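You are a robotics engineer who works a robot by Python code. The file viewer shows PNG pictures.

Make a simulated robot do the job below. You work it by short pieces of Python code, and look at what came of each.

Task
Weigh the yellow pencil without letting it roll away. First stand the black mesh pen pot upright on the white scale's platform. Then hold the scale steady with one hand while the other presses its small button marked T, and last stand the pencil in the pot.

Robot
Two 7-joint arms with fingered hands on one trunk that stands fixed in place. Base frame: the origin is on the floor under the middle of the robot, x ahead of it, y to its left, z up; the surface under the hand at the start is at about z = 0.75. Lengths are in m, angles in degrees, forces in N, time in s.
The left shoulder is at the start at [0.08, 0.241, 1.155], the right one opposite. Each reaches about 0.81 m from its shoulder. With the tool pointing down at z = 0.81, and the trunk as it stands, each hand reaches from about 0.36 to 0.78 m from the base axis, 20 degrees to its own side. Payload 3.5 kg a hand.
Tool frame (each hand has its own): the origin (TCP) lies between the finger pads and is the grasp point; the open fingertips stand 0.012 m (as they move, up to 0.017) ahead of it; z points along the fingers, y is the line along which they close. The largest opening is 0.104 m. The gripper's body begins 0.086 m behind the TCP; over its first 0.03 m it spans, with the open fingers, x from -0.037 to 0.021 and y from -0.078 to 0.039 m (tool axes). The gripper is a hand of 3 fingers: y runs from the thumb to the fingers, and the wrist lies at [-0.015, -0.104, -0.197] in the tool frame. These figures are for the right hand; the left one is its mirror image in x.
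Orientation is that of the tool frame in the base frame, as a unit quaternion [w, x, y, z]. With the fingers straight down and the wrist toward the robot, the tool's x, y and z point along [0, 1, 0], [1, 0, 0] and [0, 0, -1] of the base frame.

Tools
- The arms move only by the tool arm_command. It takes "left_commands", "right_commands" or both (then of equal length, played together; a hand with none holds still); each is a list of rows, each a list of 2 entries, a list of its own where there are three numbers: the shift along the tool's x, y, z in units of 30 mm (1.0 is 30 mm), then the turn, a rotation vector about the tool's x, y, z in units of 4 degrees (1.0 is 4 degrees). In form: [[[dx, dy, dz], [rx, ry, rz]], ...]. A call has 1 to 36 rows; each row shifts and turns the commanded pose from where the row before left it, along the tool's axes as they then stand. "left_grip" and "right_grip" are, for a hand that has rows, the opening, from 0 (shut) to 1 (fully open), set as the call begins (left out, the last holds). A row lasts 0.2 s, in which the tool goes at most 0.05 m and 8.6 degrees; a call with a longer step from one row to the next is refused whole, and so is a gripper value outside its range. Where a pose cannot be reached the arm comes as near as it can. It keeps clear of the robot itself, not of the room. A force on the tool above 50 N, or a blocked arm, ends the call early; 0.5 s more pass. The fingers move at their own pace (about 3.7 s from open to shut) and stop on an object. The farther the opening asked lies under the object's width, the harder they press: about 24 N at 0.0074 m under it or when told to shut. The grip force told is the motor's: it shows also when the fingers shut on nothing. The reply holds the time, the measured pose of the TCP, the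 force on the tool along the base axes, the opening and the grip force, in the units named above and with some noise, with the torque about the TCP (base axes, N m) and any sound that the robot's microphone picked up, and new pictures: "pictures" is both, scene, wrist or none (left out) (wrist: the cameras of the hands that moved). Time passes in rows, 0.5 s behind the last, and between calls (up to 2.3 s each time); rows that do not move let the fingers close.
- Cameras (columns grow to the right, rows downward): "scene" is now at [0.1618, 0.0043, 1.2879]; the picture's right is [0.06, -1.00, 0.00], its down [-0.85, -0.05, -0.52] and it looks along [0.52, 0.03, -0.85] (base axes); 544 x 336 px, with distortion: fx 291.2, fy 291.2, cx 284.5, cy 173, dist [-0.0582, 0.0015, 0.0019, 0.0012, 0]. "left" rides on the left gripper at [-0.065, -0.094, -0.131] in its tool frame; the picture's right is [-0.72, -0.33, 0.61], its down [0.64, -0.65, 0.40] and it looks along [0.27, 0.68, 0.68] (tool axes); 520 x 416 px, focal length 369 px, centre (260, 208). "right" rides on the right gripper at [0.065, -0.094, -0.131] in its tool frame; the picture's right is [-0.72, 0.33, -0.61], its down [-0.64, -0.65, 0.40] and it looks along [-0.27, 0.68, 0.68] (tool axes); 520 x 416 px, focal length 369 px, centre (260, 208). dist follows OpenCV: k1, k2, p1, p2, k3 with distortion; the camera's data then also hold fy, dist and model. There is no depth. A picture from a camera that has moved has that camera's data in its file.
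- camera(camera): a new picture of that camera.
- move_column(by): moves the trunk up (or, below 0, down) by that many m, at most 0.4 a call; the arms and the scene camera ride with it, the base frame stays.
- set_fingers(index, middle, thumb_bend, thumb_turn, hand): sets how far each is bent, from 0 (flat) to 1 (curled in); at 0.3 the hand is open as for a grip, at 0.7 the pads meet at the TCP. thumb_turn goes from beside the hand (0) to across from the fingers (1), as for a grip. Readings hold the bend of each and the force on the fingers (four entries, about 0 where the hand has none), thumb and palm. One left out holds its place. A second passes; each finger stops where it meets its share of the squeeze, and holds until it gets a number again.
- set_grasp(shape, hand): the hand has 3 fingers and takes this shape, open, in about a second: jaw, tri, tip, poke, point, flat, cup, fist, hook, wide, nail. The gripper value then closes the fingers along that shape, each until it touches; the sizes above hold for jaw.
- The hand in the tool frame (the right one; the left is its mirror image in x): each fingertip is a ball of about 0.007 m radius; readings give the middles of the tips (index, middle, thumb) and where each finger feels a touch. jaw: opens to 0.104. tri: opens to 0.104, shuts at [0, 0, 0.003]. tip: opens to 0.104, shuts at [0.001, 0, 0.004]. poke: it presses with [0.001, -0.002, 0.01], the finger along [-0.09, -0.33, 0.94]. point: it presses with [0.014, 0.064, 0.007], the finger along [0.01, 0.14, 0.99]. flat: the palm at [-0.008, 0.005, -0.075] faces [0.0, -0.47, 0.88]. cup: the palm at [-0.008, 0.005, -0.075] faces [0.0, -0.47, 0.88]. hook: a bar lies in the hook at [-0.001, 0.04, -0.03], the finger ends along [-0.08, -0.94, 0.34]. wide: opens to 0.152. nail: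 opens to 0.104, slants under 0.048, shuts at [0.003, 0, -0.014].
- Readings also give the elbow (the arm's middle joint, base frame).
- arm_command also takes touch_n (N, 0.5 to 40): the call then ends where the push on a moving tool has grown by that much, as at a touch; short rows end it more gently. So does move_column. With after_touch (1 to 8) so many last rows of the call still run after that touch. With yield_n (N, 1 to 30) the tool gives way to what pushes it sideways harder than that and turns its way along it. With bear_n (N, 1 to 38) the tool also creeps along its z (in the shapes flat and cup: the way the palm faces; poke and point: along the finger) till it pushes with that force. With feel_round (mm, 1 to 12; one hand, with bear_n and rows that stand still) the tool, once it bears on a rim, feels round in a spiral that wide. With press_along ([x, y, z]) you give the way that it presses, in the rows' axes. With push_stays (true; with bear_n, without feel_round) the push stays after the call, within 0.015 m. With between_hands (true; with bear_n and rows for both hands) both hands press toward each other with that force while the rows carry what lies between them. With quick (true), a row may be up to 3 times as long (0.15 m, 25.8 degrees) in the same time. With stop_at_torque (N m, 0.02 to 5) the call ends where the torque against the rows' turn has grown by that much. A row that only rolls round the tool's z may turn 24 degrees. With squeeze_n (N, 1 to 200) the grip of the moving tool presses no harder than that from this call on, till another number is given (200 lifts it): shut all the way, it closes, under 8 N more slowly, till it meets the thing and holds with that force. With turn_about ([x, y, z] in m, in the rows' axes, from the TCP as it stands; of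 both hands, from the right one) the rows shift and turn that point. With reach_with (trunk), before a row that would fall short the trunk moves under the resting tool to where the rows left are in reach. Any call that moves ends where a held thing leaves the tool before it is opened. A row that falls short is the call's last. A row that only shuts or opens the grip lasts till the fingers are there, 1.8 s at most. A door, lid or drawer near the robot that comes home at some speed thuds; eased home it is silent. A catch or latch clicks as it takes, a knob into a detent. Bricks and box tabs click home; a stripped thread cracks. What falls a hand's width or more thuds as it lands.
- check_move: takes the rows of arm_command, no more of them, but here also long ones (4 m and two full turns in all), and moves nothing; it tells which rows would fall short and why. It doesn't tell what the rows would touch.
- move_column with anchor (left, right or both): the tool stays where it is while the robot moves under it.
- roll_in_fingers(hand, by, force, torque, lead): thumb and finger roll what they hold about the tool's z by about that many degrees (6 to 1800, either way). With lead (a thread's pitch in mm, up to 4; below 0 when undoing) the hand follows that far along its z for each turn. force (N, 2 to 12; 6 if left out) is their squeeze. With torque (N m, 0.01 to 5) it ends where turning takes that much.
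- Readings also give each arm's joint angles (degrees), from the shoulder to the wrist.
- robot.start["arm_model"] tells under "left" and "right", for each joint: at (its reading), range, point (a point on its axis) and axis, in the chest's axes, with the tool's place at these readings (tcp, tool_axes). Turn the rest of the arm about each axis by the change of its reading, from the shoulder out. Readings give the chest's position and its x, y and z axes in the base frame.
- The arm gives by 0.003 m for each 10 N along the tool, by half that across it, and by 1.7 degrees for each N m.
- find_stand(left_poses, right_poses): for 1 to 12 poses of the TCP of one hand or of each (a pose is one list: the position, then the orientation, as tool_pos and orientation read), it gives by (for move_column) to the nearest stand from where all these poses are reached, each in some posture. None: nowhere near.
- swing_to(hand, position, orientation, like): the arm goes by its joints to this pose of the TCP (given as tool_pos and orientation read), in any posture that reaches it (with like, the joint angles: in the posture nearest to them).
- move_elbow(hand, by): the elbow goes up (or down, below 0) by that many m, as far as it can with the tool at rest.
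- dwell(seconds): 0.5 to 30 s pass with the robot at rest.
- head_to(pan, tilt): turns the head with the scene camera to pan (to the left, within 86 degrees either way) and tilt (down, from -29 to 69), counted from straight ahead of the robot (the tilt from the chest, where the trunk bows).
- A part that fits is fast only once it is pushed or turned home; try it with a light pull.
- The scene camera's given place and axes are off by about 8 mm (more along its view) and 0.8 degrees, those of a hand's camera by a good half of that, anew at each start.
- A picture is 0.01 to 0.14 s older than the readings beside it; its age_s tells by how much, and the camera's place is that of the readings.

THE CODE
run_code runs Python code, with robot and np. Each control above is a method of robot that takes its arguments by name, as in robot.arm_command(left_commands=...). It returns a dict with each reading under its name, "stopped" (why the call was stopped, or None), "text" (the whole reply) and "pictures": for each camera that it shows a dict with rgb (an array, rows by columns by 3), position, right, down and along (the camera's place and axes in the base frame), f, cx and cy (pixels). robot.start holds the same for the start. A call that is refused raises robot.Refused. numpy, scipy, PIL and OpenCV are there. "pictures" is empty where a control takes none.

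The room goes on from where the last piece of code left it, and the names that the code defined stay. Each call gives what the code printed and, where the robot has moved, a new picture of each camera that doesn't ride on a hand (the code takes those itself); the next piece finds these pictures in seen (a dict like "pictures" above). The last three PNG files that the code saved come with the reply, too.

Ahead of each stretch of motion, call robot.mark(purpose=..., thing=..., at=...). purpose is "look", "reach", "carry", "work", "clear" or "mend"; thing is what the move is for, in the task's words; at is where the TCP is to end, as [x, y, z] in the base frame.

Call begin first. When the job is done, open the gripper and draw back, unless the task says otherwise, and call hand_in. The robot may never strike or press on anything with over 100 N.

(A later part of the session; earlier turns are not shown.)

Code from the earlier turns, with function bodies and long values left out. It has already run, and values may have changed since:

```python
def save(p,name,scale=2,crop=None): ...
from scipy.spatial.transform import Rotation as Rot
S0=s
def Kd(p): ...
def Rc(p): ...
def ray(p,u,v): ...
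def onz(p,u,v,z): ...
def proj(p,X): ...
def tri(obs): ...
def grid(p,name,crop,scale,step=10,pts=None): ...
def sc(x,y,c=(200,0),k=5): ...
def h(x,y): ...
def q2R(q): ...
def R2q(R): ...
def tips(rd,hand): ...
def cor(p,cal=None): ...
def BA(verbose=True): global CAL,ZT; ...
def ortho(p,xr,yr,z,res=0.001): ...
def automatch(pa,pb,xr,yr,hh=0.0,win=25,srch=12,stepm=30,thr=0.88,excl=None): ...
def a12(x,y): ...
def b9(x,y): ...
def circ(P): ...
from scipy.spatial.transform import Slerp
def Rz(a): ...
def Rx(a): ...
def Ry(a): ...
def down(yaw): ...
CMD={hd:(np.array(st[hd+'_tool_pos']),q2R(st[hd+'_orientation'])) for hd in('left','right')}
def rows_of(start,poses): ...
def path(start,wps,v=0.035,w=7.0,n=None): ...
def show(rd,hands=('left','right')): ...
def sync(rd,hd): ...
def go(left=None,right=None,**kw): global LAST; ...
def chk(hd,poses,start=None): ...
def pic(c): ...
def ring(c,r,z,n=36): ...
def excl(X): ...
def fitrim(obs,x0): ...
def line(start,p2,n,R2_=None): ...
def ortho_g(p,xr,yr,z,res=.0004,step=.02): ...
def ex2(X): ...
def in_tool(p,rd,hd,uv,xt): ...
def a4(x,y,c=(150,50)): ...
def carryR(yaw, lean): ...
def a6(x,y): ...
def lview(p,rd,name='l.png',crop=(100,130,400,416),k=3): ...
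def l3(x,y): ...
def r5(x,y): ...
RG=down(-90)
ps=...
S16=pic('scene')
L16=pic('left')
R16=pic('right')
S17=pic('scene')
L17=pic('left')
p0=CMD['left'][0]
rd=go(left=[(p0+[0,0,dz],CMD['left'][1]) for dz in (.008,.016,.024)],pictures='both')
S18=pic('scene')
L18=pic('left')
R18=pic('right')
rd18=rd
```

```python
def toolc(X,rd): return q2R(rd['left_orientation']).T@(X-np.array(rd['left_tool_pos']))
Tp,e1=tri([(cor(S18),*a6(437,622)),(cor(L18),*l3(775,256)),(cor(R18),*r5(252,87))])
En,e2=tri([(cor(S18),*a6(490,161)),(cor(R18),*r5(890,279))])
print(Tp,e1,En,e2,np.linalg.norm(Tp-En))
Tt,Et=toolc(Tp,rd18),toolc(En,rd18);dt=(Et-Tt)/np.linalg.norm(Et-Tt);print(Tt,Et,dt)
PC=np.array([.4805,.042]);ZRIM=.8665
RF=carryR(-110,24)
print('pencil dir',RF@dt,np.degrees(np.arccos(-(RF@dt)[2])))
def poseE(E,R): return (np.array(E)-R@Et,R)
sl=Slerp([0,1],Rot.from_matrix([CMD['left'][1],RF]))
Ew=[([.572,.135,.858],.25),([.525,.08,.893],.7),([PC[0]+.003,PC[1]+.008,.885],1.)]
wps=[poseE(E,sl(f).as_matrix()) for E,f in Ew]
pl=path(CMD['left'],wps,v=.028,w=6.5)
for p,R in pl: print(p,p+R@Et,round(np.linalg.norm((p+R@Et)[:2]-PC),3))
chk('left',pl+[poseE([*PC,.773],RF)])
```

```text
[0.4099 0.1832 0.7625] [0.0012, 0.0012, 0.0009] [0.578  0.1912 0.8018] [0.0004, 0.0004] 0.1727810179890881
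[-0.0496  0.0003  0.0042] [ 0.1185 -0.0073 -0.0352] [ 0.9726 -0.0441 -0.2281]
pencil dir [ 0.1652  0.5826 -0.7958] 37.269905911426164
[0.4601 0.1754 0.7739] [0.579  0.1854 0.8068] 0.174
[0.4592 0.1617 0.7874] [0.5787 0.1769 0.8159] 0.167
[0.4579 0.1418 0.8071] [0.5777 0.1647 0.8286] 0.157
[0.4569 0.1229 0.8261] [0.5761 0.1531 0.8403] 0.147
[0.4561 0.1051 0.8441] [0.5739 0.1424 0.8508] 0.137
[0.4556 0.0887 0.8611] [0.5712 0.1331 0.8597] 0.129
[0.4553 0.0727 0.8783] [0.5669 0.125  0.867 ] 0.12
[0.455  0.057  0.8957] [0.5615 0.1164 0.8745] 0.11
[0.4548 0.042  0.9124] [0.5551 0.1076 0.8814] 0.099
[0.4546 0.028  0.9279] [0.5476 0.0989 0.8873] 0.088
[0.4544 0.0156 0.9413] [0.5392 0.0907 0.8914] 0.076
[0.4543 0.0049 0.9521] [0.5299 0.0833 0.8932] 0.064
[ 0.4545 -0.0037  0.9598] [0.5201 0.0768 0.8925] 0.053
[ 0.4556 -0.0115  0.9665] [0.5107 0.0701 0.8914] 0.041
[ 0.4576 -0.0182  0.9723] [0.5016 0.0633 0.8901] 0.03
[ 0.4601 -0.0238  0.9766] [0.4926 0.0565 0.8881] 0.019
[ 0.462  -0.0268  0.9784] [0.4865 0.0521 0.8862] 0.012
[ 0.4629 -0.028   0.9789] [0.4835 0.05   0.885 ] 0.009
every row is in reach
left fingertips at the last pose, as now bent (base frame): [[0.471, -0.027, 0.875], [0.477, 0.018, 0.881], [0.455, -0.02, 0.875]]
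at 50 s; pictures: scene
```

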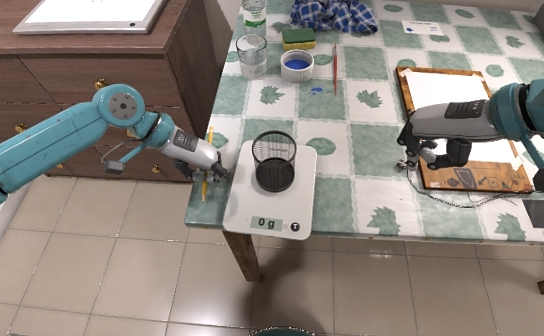

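```python
SPH=[([-.004,.007,-.013],.008),([-.003,-.011,-.015],.009),([-.002,.028,-.016],.009),([-.002,.045,-.037],.011),([-.003,-.036,-.024],.011),([-.005,-.035,-.06],.018),([.010,.003,-.034],.009),([.013,.028,-.03],.010),([.015,.026,-.05],.010),([.017,.024,-.07],.011),([-.008,.024,-.07],.011),([.014,.01,-.085],.014),([.014,-.01,-.10],.014),([.014,-.03,-.115],.014),([.005,-.055,-.135],.04),([.015,-.104,-.197],.06),([-.065,-.094,-.131],.025)]
def dpot(X,solid=True):
    r=np.linalg.norm(X[:2]-PC)-.0405
    if solid: r=max(r,0)
    else: r=max(r,-r-.003,0)
    return np.hypot(r,max(X[2]-ZRIM,0))
def clear(p,R):
    return min(dpot(p+R@np.array(c),False)-r for c,r in SPH), min(dpot(p+R@(Et+(Tt-Et)*f),False)-.004 for f in np.linspace(0,1,60))
RF=carryR(-108,12)
d=RF@dt;u=d[:2]/np.linalg.norm(d[:2]);print('pencil dir',d,np.degrees(np.arccos(-d[2])))
sl=Slerp([0,1],Rot.from_matrix([CMD['left'][1],RF]))
wps=[([.46,.168,.835],sl(.06).as_matrix()),([.461,.125,.915],sl(.33).as_matrix()),([.463,.05,.972],sl(.7).as_matrix()),poseE([*(PC+.002*u),.885],RF)]
pl=path(CMD['left'],wps,v=.028,w=6.5)
for p,R in pl: print(p,p+R@Et,np.round(clear(p,R),3))
fin=poseE([*(PC+.02*u),.779],RF);print(fin[0],clear(*fin))
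chk('left',pl+[fin])
```

```text
pencil dir [ 0.0895  0.4181 -0.904 ] 25.314687145613547
[0.4604 0.181  0.7767] [0.5791 0.1895 0.8107] [0.045 0.097]
[0.4602 0.1778 0.7954] [0.5794 0.1886 0.8272] [0.042 0.094]
[0.46   0.1719 0.8213] [0.5797 0.1863 0.8496] [0.037 0.089]
[0.46   0.165  0.8437] [0.5801 0.185  0.8661] [0.035 0.083]
[0.4602 0.1565 0.8645] [0.58  0.185 0.877] [0.042 0.075]
[0.4604 0.1467 0.8836] [0.5787 0.1831 0.8859] [0.046 0.069]
[0.4607 0.1361 0.9006] [0.5762 0.1798 0.8924] [0.054 0.067]
[0.461  0.1252 0.9148] [0.5726 0.1755 0.8961] [0.064 0.069]
[0.4613 0.114  0.9269] [0.5677 0.17   0.8977] [0.073 0.071]
[0.4615 0.1021 0.938 ] [0.5618 0.1629 0.8984] [0.08  0.072]
[0.4618 0.0896 0.9481] [0.5549 0.1543 0.8984] [0.087 0.071]
[0.4621 0.0768 0.957 ] [0.5471 0.1444 0.8976] [0.092 0.068]
[0.4625 0.0639 0.9649] [0.5385 0.1333 0.8961] [0.099 0.061]
[0.463  0.0511 0.9715] [0.5293 0.1213 0.8941] [0.104 0.052]
[0.4637 0.0383 0.9773] [0.5198 0.1082 0.8919] [0.108 0.04 ]
[0.4648 0.0253 0.9825] [0.5101 0.0939 0.8899] [0.111 0.026]
[0.4662 0.0122 0.9871] [0.5004 0.0784 0.8882] [0.112 0.018]
[ 0.4678 -0.0011  0.9908] [0.4906 0.0617 0.8866] [0.112 0.021]
[ 0.469  -0.01    0.9928] [0.4841 0.05   0.8855] [0.111 0.03 ]
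[ 0.4696 -0.0145  0.9936] [0.4809 0.044  0.885 ] [0.111 0.036]
[0.4734 0.0031 0.8876] (np.float64(0.004997243878477766), np.float64(0.010612631790300675))
every row is in reach
left fingertips at the last pose, as now bent (base frame): [[0.485, 0.014, 0.894], [0.489, 0.059, 0.89], [0.468, 0.02, 0.893]]
at 50 s; pictures: scene
```

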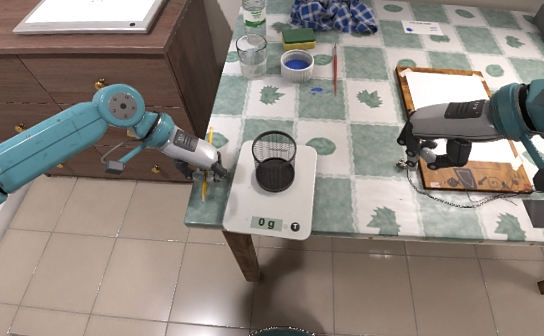

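```python
robot.mark(purpose='carry',thing='yellow pencil',at=[float(v) for v in fin[0]])
rd=go(left=pl,pictures='both')
S19=pic('scene');L19=pic('left');R19=pic('right');rd19=rd
def penW(rd): 
    R=q2R(rd['left_orientation']);p=np.array(rd['left_tool_pos']);return np.array([p+R@Et,p+R@Tt])
pts=np.vstack([penW(rd),ring(PC,.0394,ZRIM-.002,24)])
grid(S19,'a.png',(170,30,380,250),5,20,proj(cor(S19),pts))
grid(L19,'l.png',(0,0,520,416),2,40,proj(cor(L19),pts))
grid(R19,'r.png',(160,0,380,170),5,20,proj(cor(R19),pts))
```

```text
t 54.2 stopped: None
left pos [0.4696, -0.015, 0.992] cmd [ 0.4696 -0.0145  0.9936] roterr [-0.3 -0.   0.1] F [0.2, -0.3, 0.2] w 0.0018 gf 4.4 ff [4.3, 0.0, 0.0, 0.0, 4.1, 0.0] 
   q [56.3, 43.0, -61.9, 110.5, 98.4, -19.8, 44.2] elbow [0.2658, 0.4273, 1.0009] tips [[-0.0036, 0.0065, -0.0143], [0.0086, -0.0029, -0.0574], [-0.0035, -0.011, -0.0148]]
   left_touch [[-0.0026, 0.0008, -0.0092], None, [-0.0033, -0.0042, -0.0099]]
   left joints allow a turn about the tool's z of [0.0, 0.0]
at 54 s; pictures: scene, a.png, l.png, r.png
```

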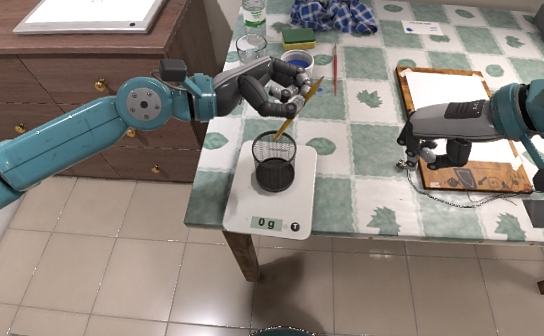

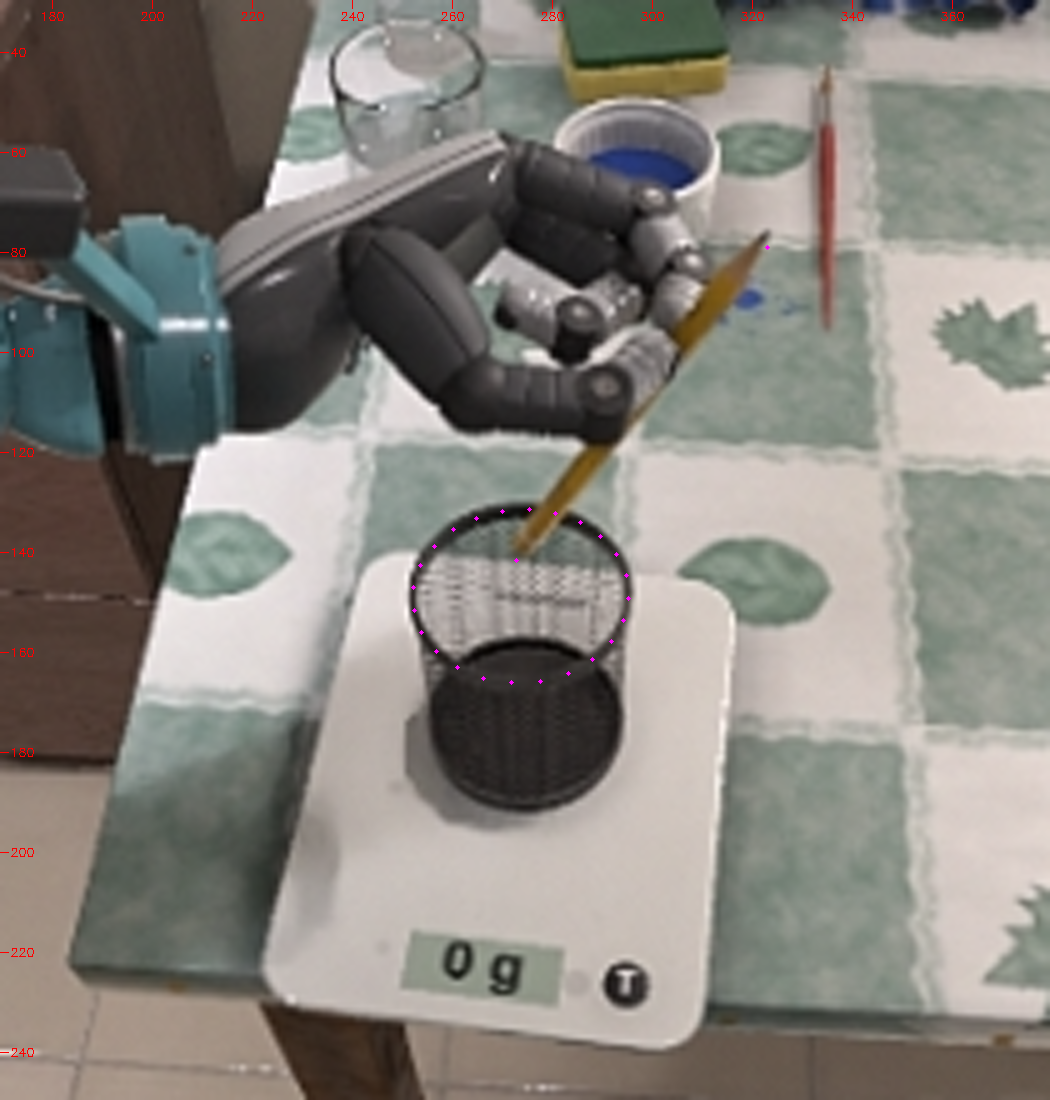

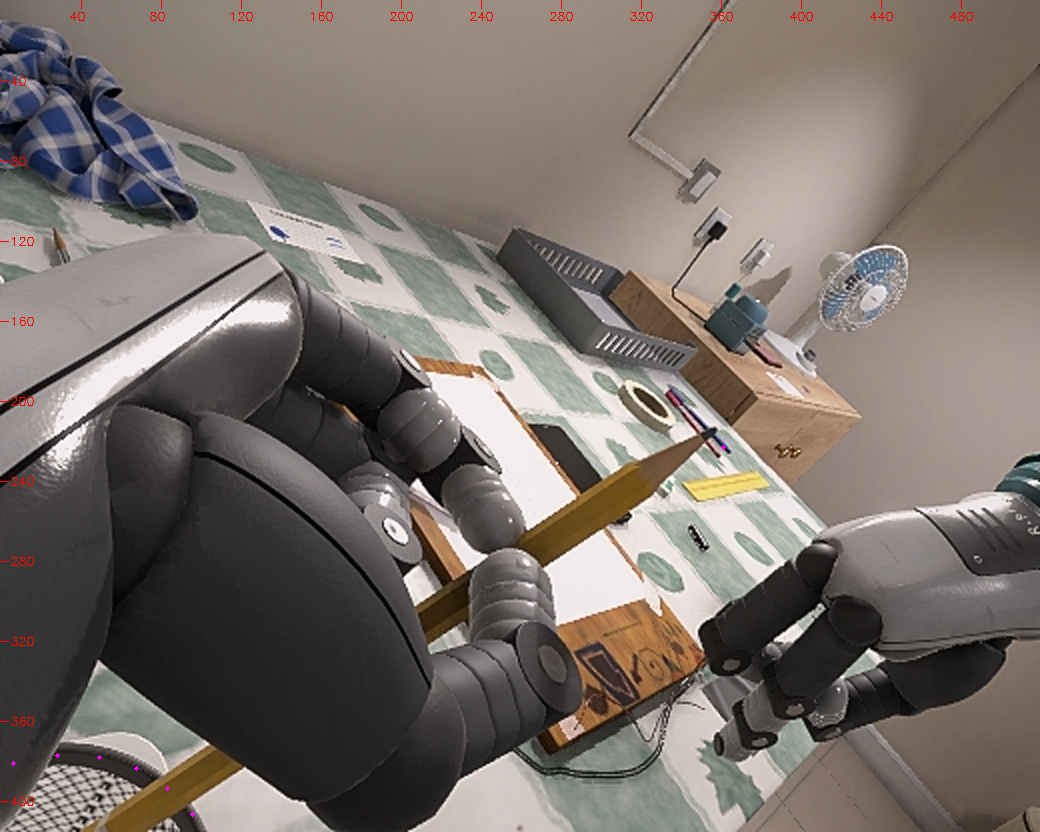

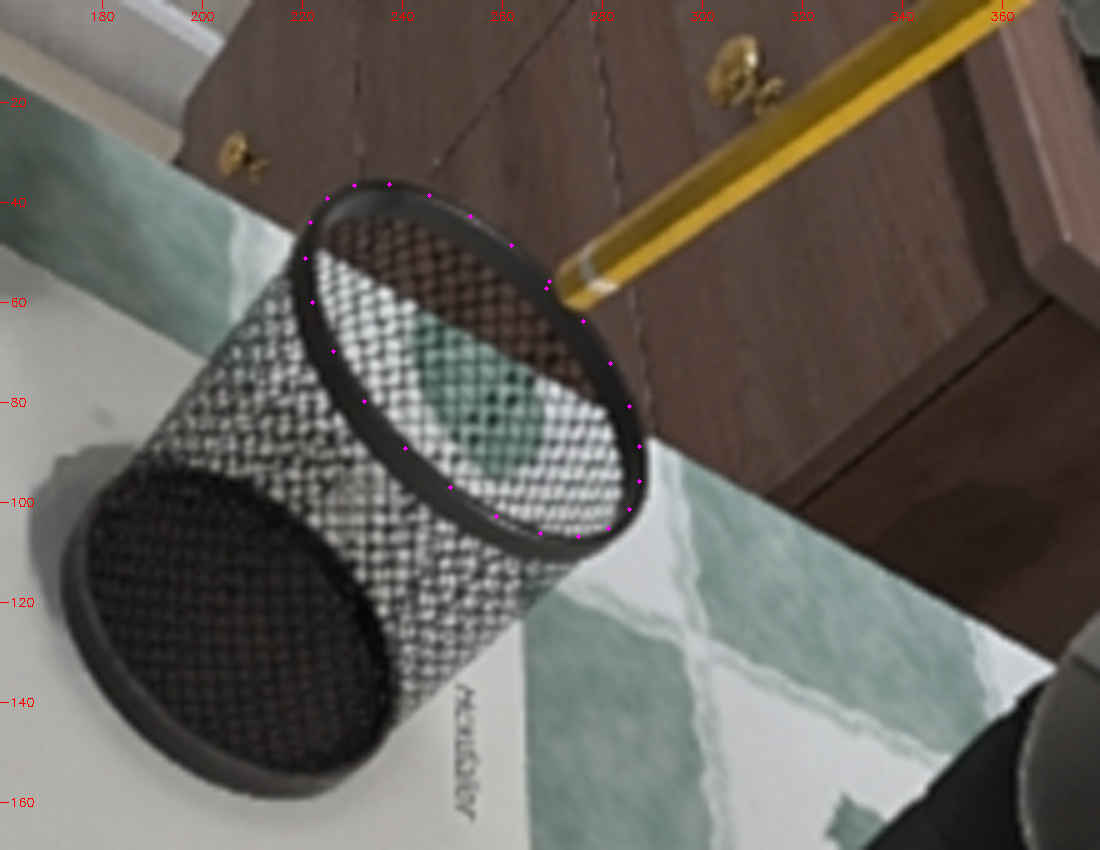

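```python
mid=CMD['left'][0]+(fin[0]-CMD['left'][0])*.88
rd=go(left=path(CMD['left'],[(mid,RF)],v=.025))
rd=go(left=line(CMD['left'],fin[0],4),touch_n=1.8,pictures='both')
S20=pic('scene');L20=pic('left');R20=pic('right');rd20=rd
pts=np.vstack([penW(rd)]);print(pts)
grid(S20,'a.png',(170,30,380,250),5,20,proj(cor(S20),pts))
grid(L20,'l.png',(0,0,520,416),2,40,proj(cor(L20),pts))
grid(R20,'r.png',(160,0,380,170),5,20,proj(cor(R20),pts))
```

```text
t 55.8 stopped: None
left pos [0.4739, 0.0019, 0.8997] cmd [0.4729 0.001  0.9003] roterr [-0.4 -0.2  0.1] F [-0.3, -0.4, 0.4] w 0.0018 gf 5.2 ff [4.2, 0.0, 0.1, 0.1, 4.2, 0.1] 
   q [39.1, 36.4, -50.6, 98.4, 112.9, -27.5, 12.9] elbow [0.2229, 0.401, 0.9414] tips [[-0.0036, 0.0065, -0.0143], [0.0086, -0.0029, -0.0574], [-0.0035, -0.011, -0.0148]]
   left_touch [[-0.003, 0.001, -0.0095], None, [-0.0028, -0.0058, -0.0103]]
   left joints allow a turn about the tool's z of [90.0, -160.0]
t 56.9 stopped: None
left pos [0.4738, 0.0042, 0.8854] cmd [0.4734 0.0031 0.8876] roterr [-0.4 -0.2  0.1] F [-0.7, 0.0, -0.3] w 0.0018 gf 5.1 ff [4.2, 0.0, 0.0, 0.1, 4.1, 0.0] 
   q [37.1, 35.3, -49.1, 96.5, 114.2, -28.9, 9.4] elbow [0.2147, 0.396, 0.9358] tips [[-0.0036, 0.0065, -0.0143], [0.0086, -0.0029, -0.0574], [-0.0035, -0.011, -0.0148]]
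   left_touch [[-0.003, 0.0014, -0.0093], None, [-0.0029, -0.005, -0.0099]]
   left joints allow a turn about the tool's z of [90.0, -160.0]
[[ 0.4854  0.062   0.7765]
 [ 0.4695 -0.0093  0.9331]]
at 57 s; pictures: scene, a.png, l.png, r.png
```

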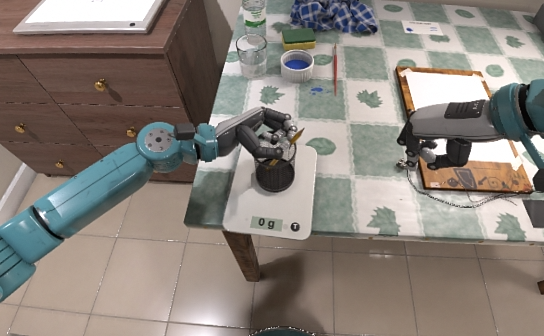

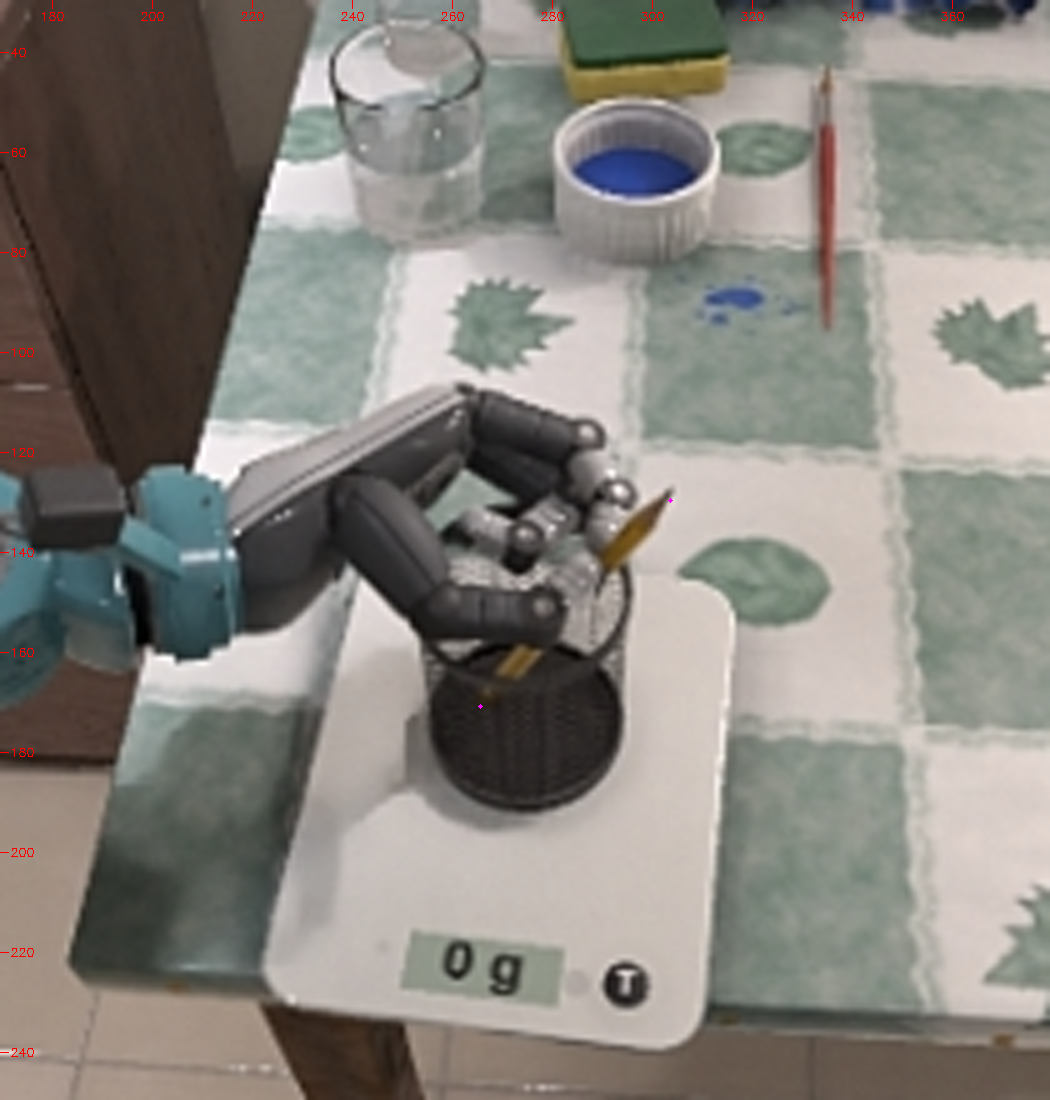

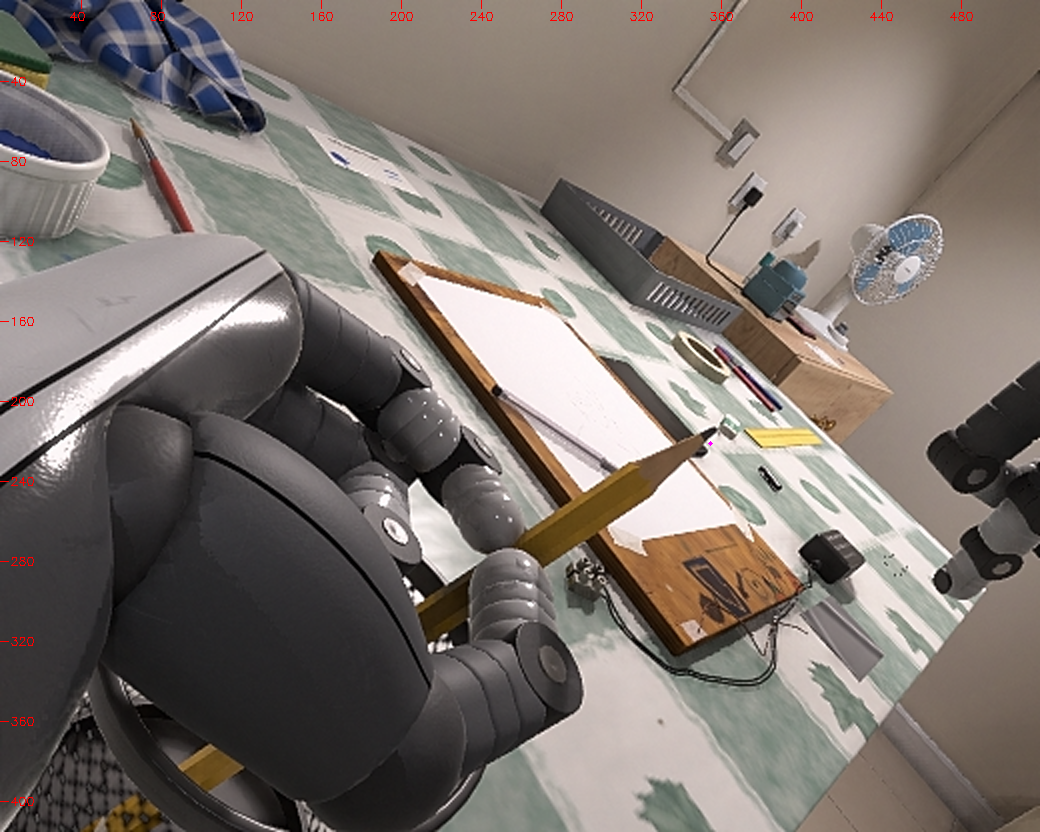

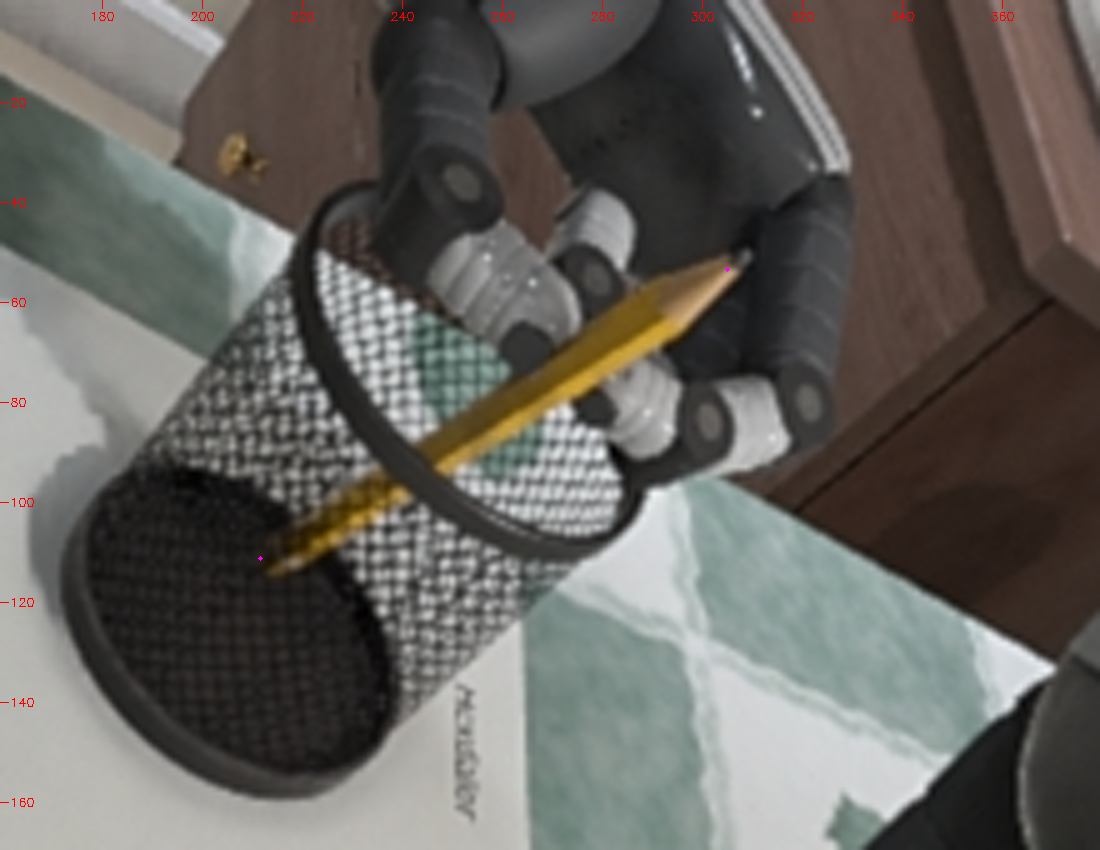

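```python
END=np.array([.47,.19,.97])
chk('left',[(END,carryR(-90,25))])
robot.mark(purpose='clear',thing='yellow pencil',at=END.tolist())
rd=go(left=[CMD['left']],left_grip=.25,pictures='both')
S21=pic('scene');R21=pic('right')
grid(S21,'a.png',(170,30,380,250),5,20)
grid(R21,'r.png',(80,0,380,170),4,20)
```

```text
every row is in reach
left fingertips at the last pose, as now bent (base frame): [[0.476, 0.202, 0.978], [0.467, 0.247, 0.984], [0.459, 0.203, 0.977]]
t 58.2 stopped: None
left pos [0.4739, 0.0042, 0.8855] cmd [0.4734 0.0031 0.8876] roterr [-0.3 -0.2  0.2] F [-0.4, 0.0, -1.3] w 0.0259 gf 0.0 ff [0.0, 0.0, 0.0, 0.1, 0.0, 0.0] 
   q [37.1, 35.3, -49.2, 96.5, 114.1, -28.8, 9.4] elbow [0.2147, 0.396, 0.9358] tips [[-0.0021, 0.0196, -0.014], [0.0094, -0.004, -0.0478], [-0.0016, -0.0214, -0.0142]]
   left_mean force [0.11, 0.1, -0.23]
   right_mean force [-0.14, -0.03, -0.09]
   left joints allow a turn about the tool's z of [90.0, -160.0]
at 58 s; pictures: scene, a.png, r.png
```

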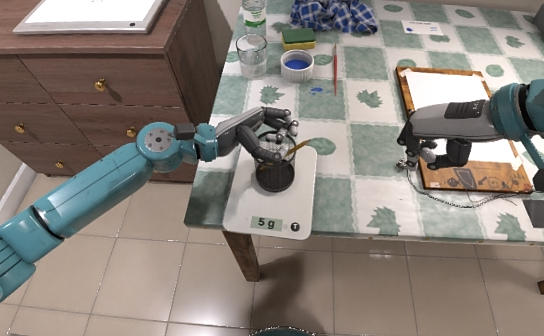

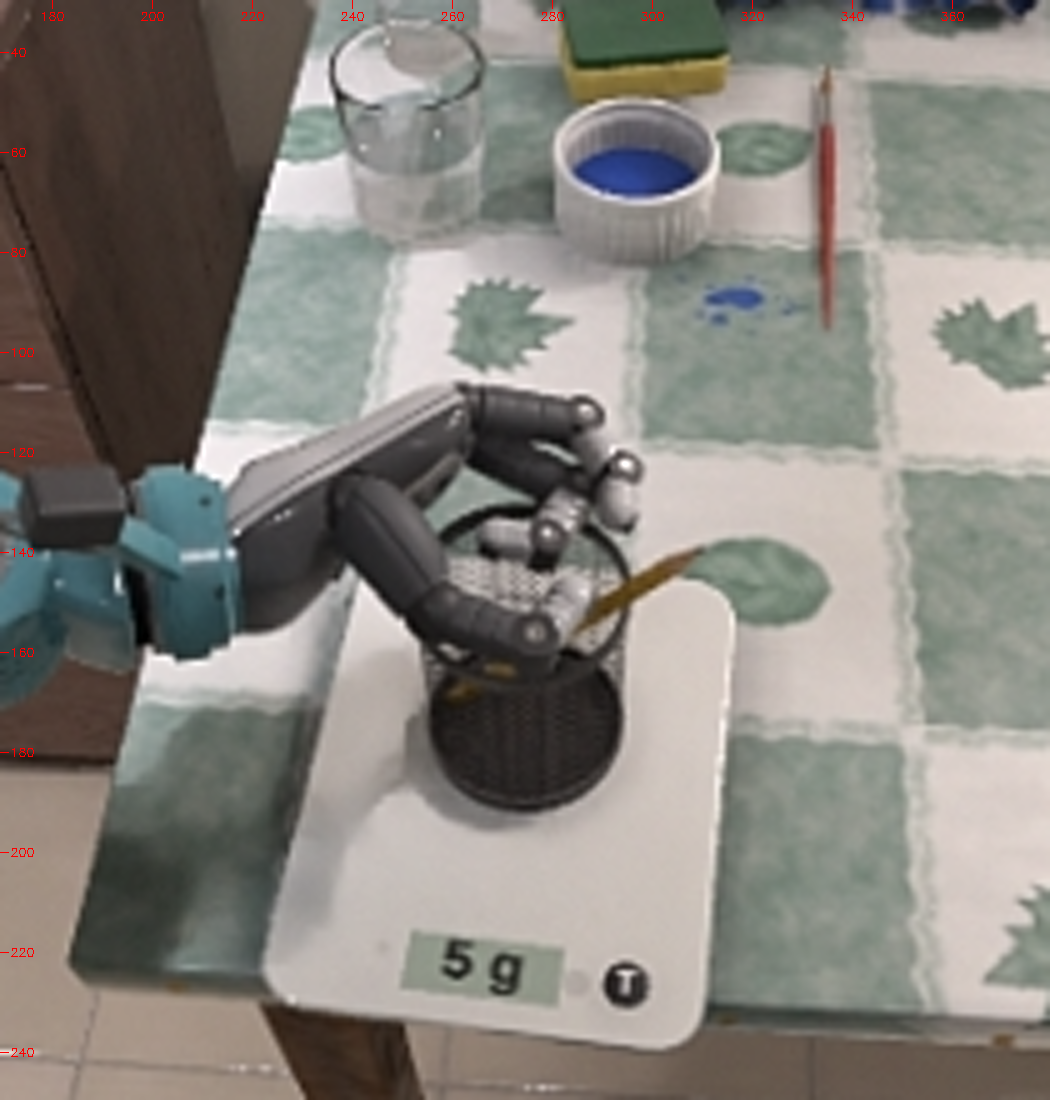

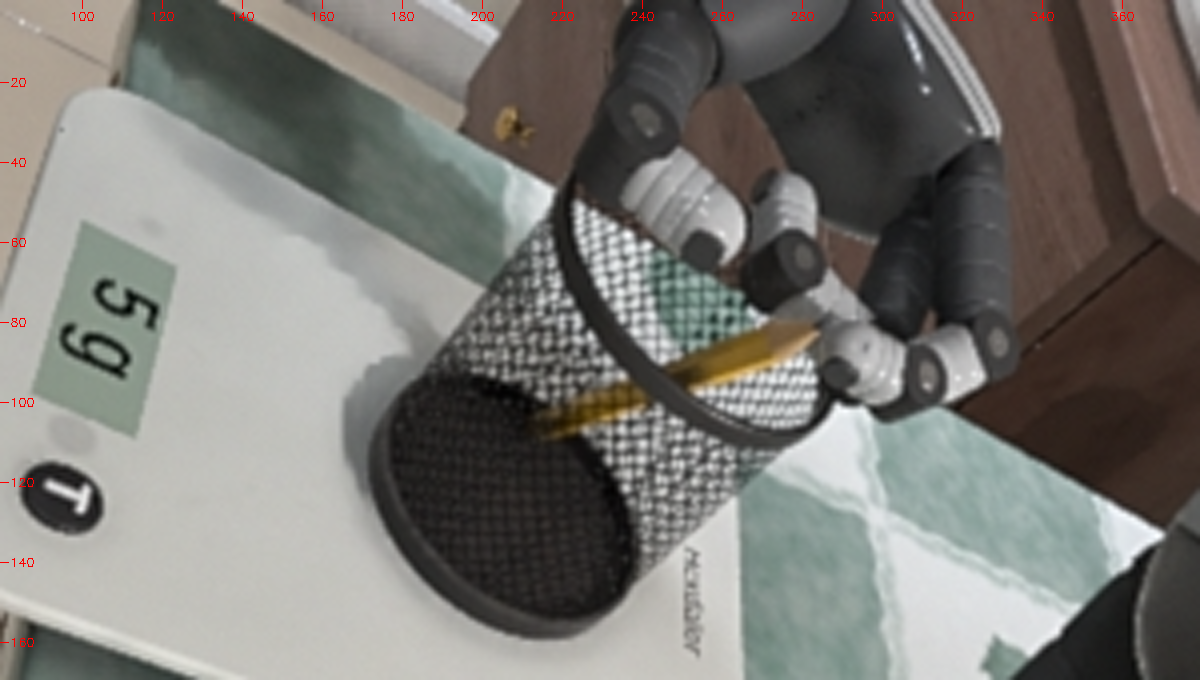

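```python
p0=CMD['left'][0]
rd=go(left=path(CMD['left'],[(p0+[0,.025,.035],RF),(END,RF)],v=.04),left_grip=1)
robot.mark(purpose='clear',thing="white scale's small button marked T",at=list(rd['right_tool_pos']))
rd=robot.set_grasp(shape='jaw',hand='right');show(rd)
S22=pic('scene');R22=pic('right');L22=pic('left')
grid(S22,'a.png',(170,30,380,250),5,20)
grid(R22,'r.png',(40,0,380,220),3,20)
save(np.hstack([S0['rgb'],S22['rgb']]),'b.png',1.7)
```

```text
t 60.2 stopped: None
left pos [0.47, 0.1918, 0.9684] cmd [0.47 0.19 0.97] roterr [-0.2 -0.2  0.2] F [-0.1, 0.4, -0.9] w 0.0977 gf 0.0 ff [0.0, 0.0, 0.0, 0.0, 0.0, 0.0] 
   q [29.9, 58.8, -27.9, 99.3, 137.8, -48.8, 1.6] elbow [0.1627, 0.4889, 1.0054] tips [[0.0006, 0.059, 0.0024], [0.0094, -0.004, -0.0478], [0.0008, -0.0587, 0.0029]]
   left joints allow a turn about the tool's z of [90.0, -150.0]
t 61.1 stopped: None
left pos [0.4696, 0.1891, 0.969] cmd [0.47 0.19 0.97] roterr [-0.3 -0.2  0.2] F [0.3, -0.3, -0.4] w 0.0977 gf 0.0 ff [0.0, 0.1, 0.0, 0.0, 0.0, 0.0] 
   q [30.1, 58.7, -28.0, 99.2, 137.7, -48.9, 1.6] elbow [0.1638, 0.4905, 1.0057] tips [[0.0006, 0.059, 0.0024], [0.0094, -0.004, -0.0478], [0.0008, -0.0587, 0.0029]]
right pos [0.4205, -0.178, 0.9215] cmd [ 0.42 -0.18  0.92] roterr [-0.1  0.  -0. ] F [-0.2, 0.1, 0.1] w 0.0922 gf 0.1 ff [0.1, 0.1, 0.0, 0.0, 0.1, 0.1] 
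   q [53.5, 59.2, -43.2, 128.8, 76.7, -70.1, -2.0] elbow [0.2146, -0.491, 1.047] tips [[0.0048, 0.0508, 0.0053], [-0.0109, 0.0509, 0.004], [0.0003, -0.0571, 0.0021]]
at 62 s; pictures: scene, a.png, r.png, b.png
```

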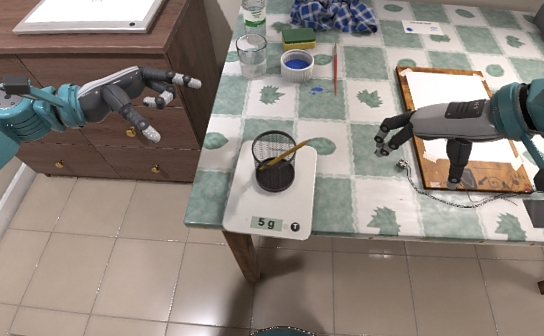

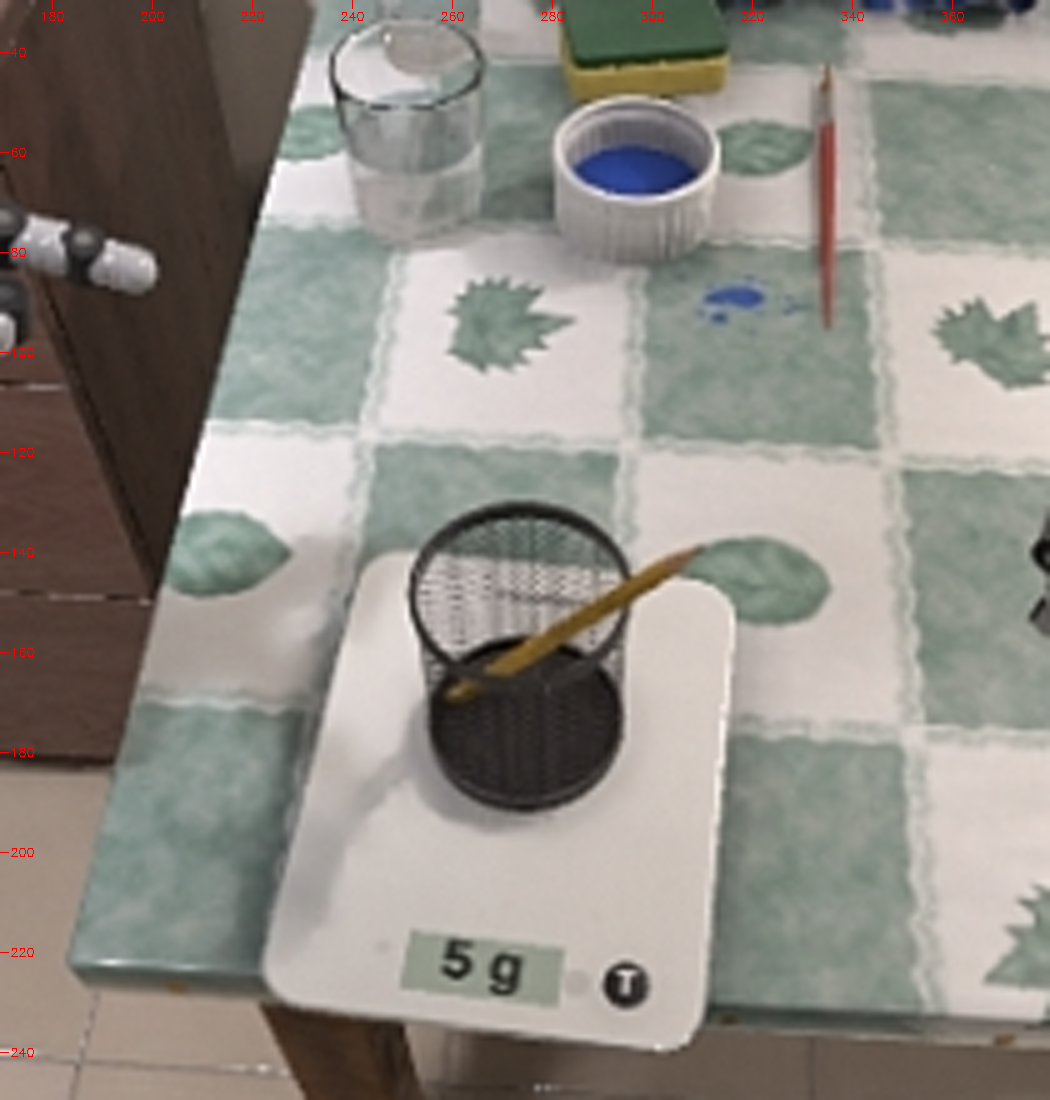

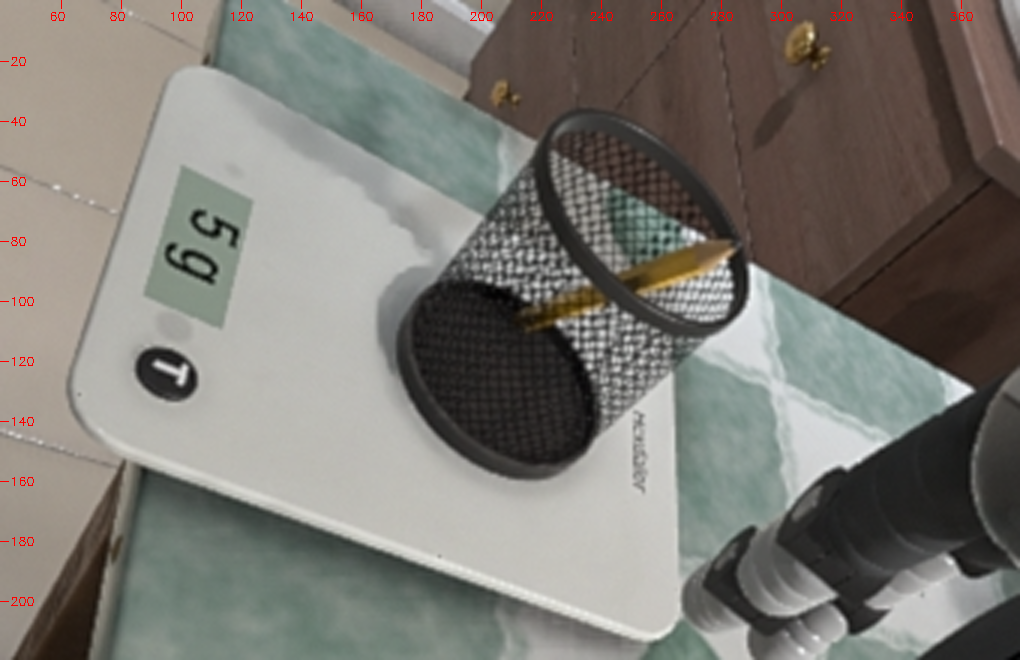

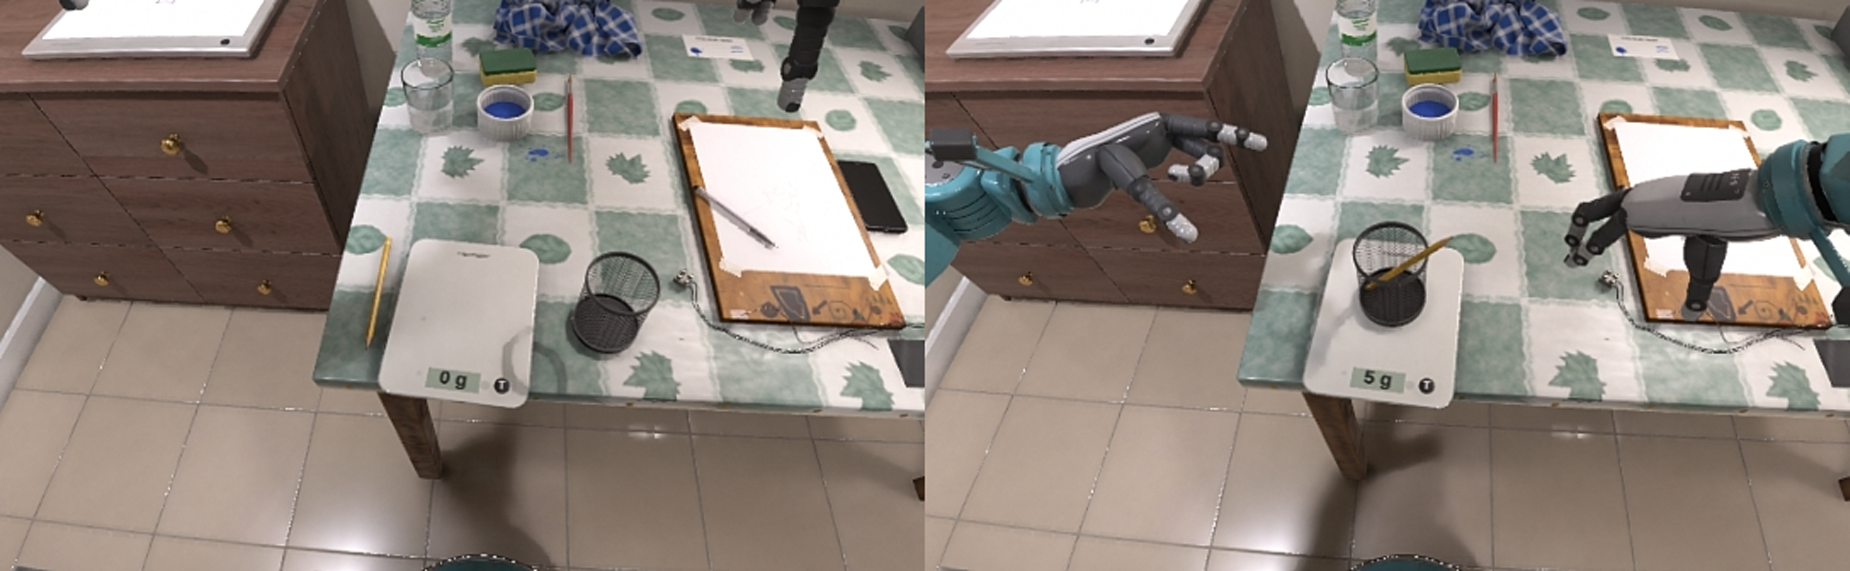

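Request:
hand_in()

```text
Handed in.
```

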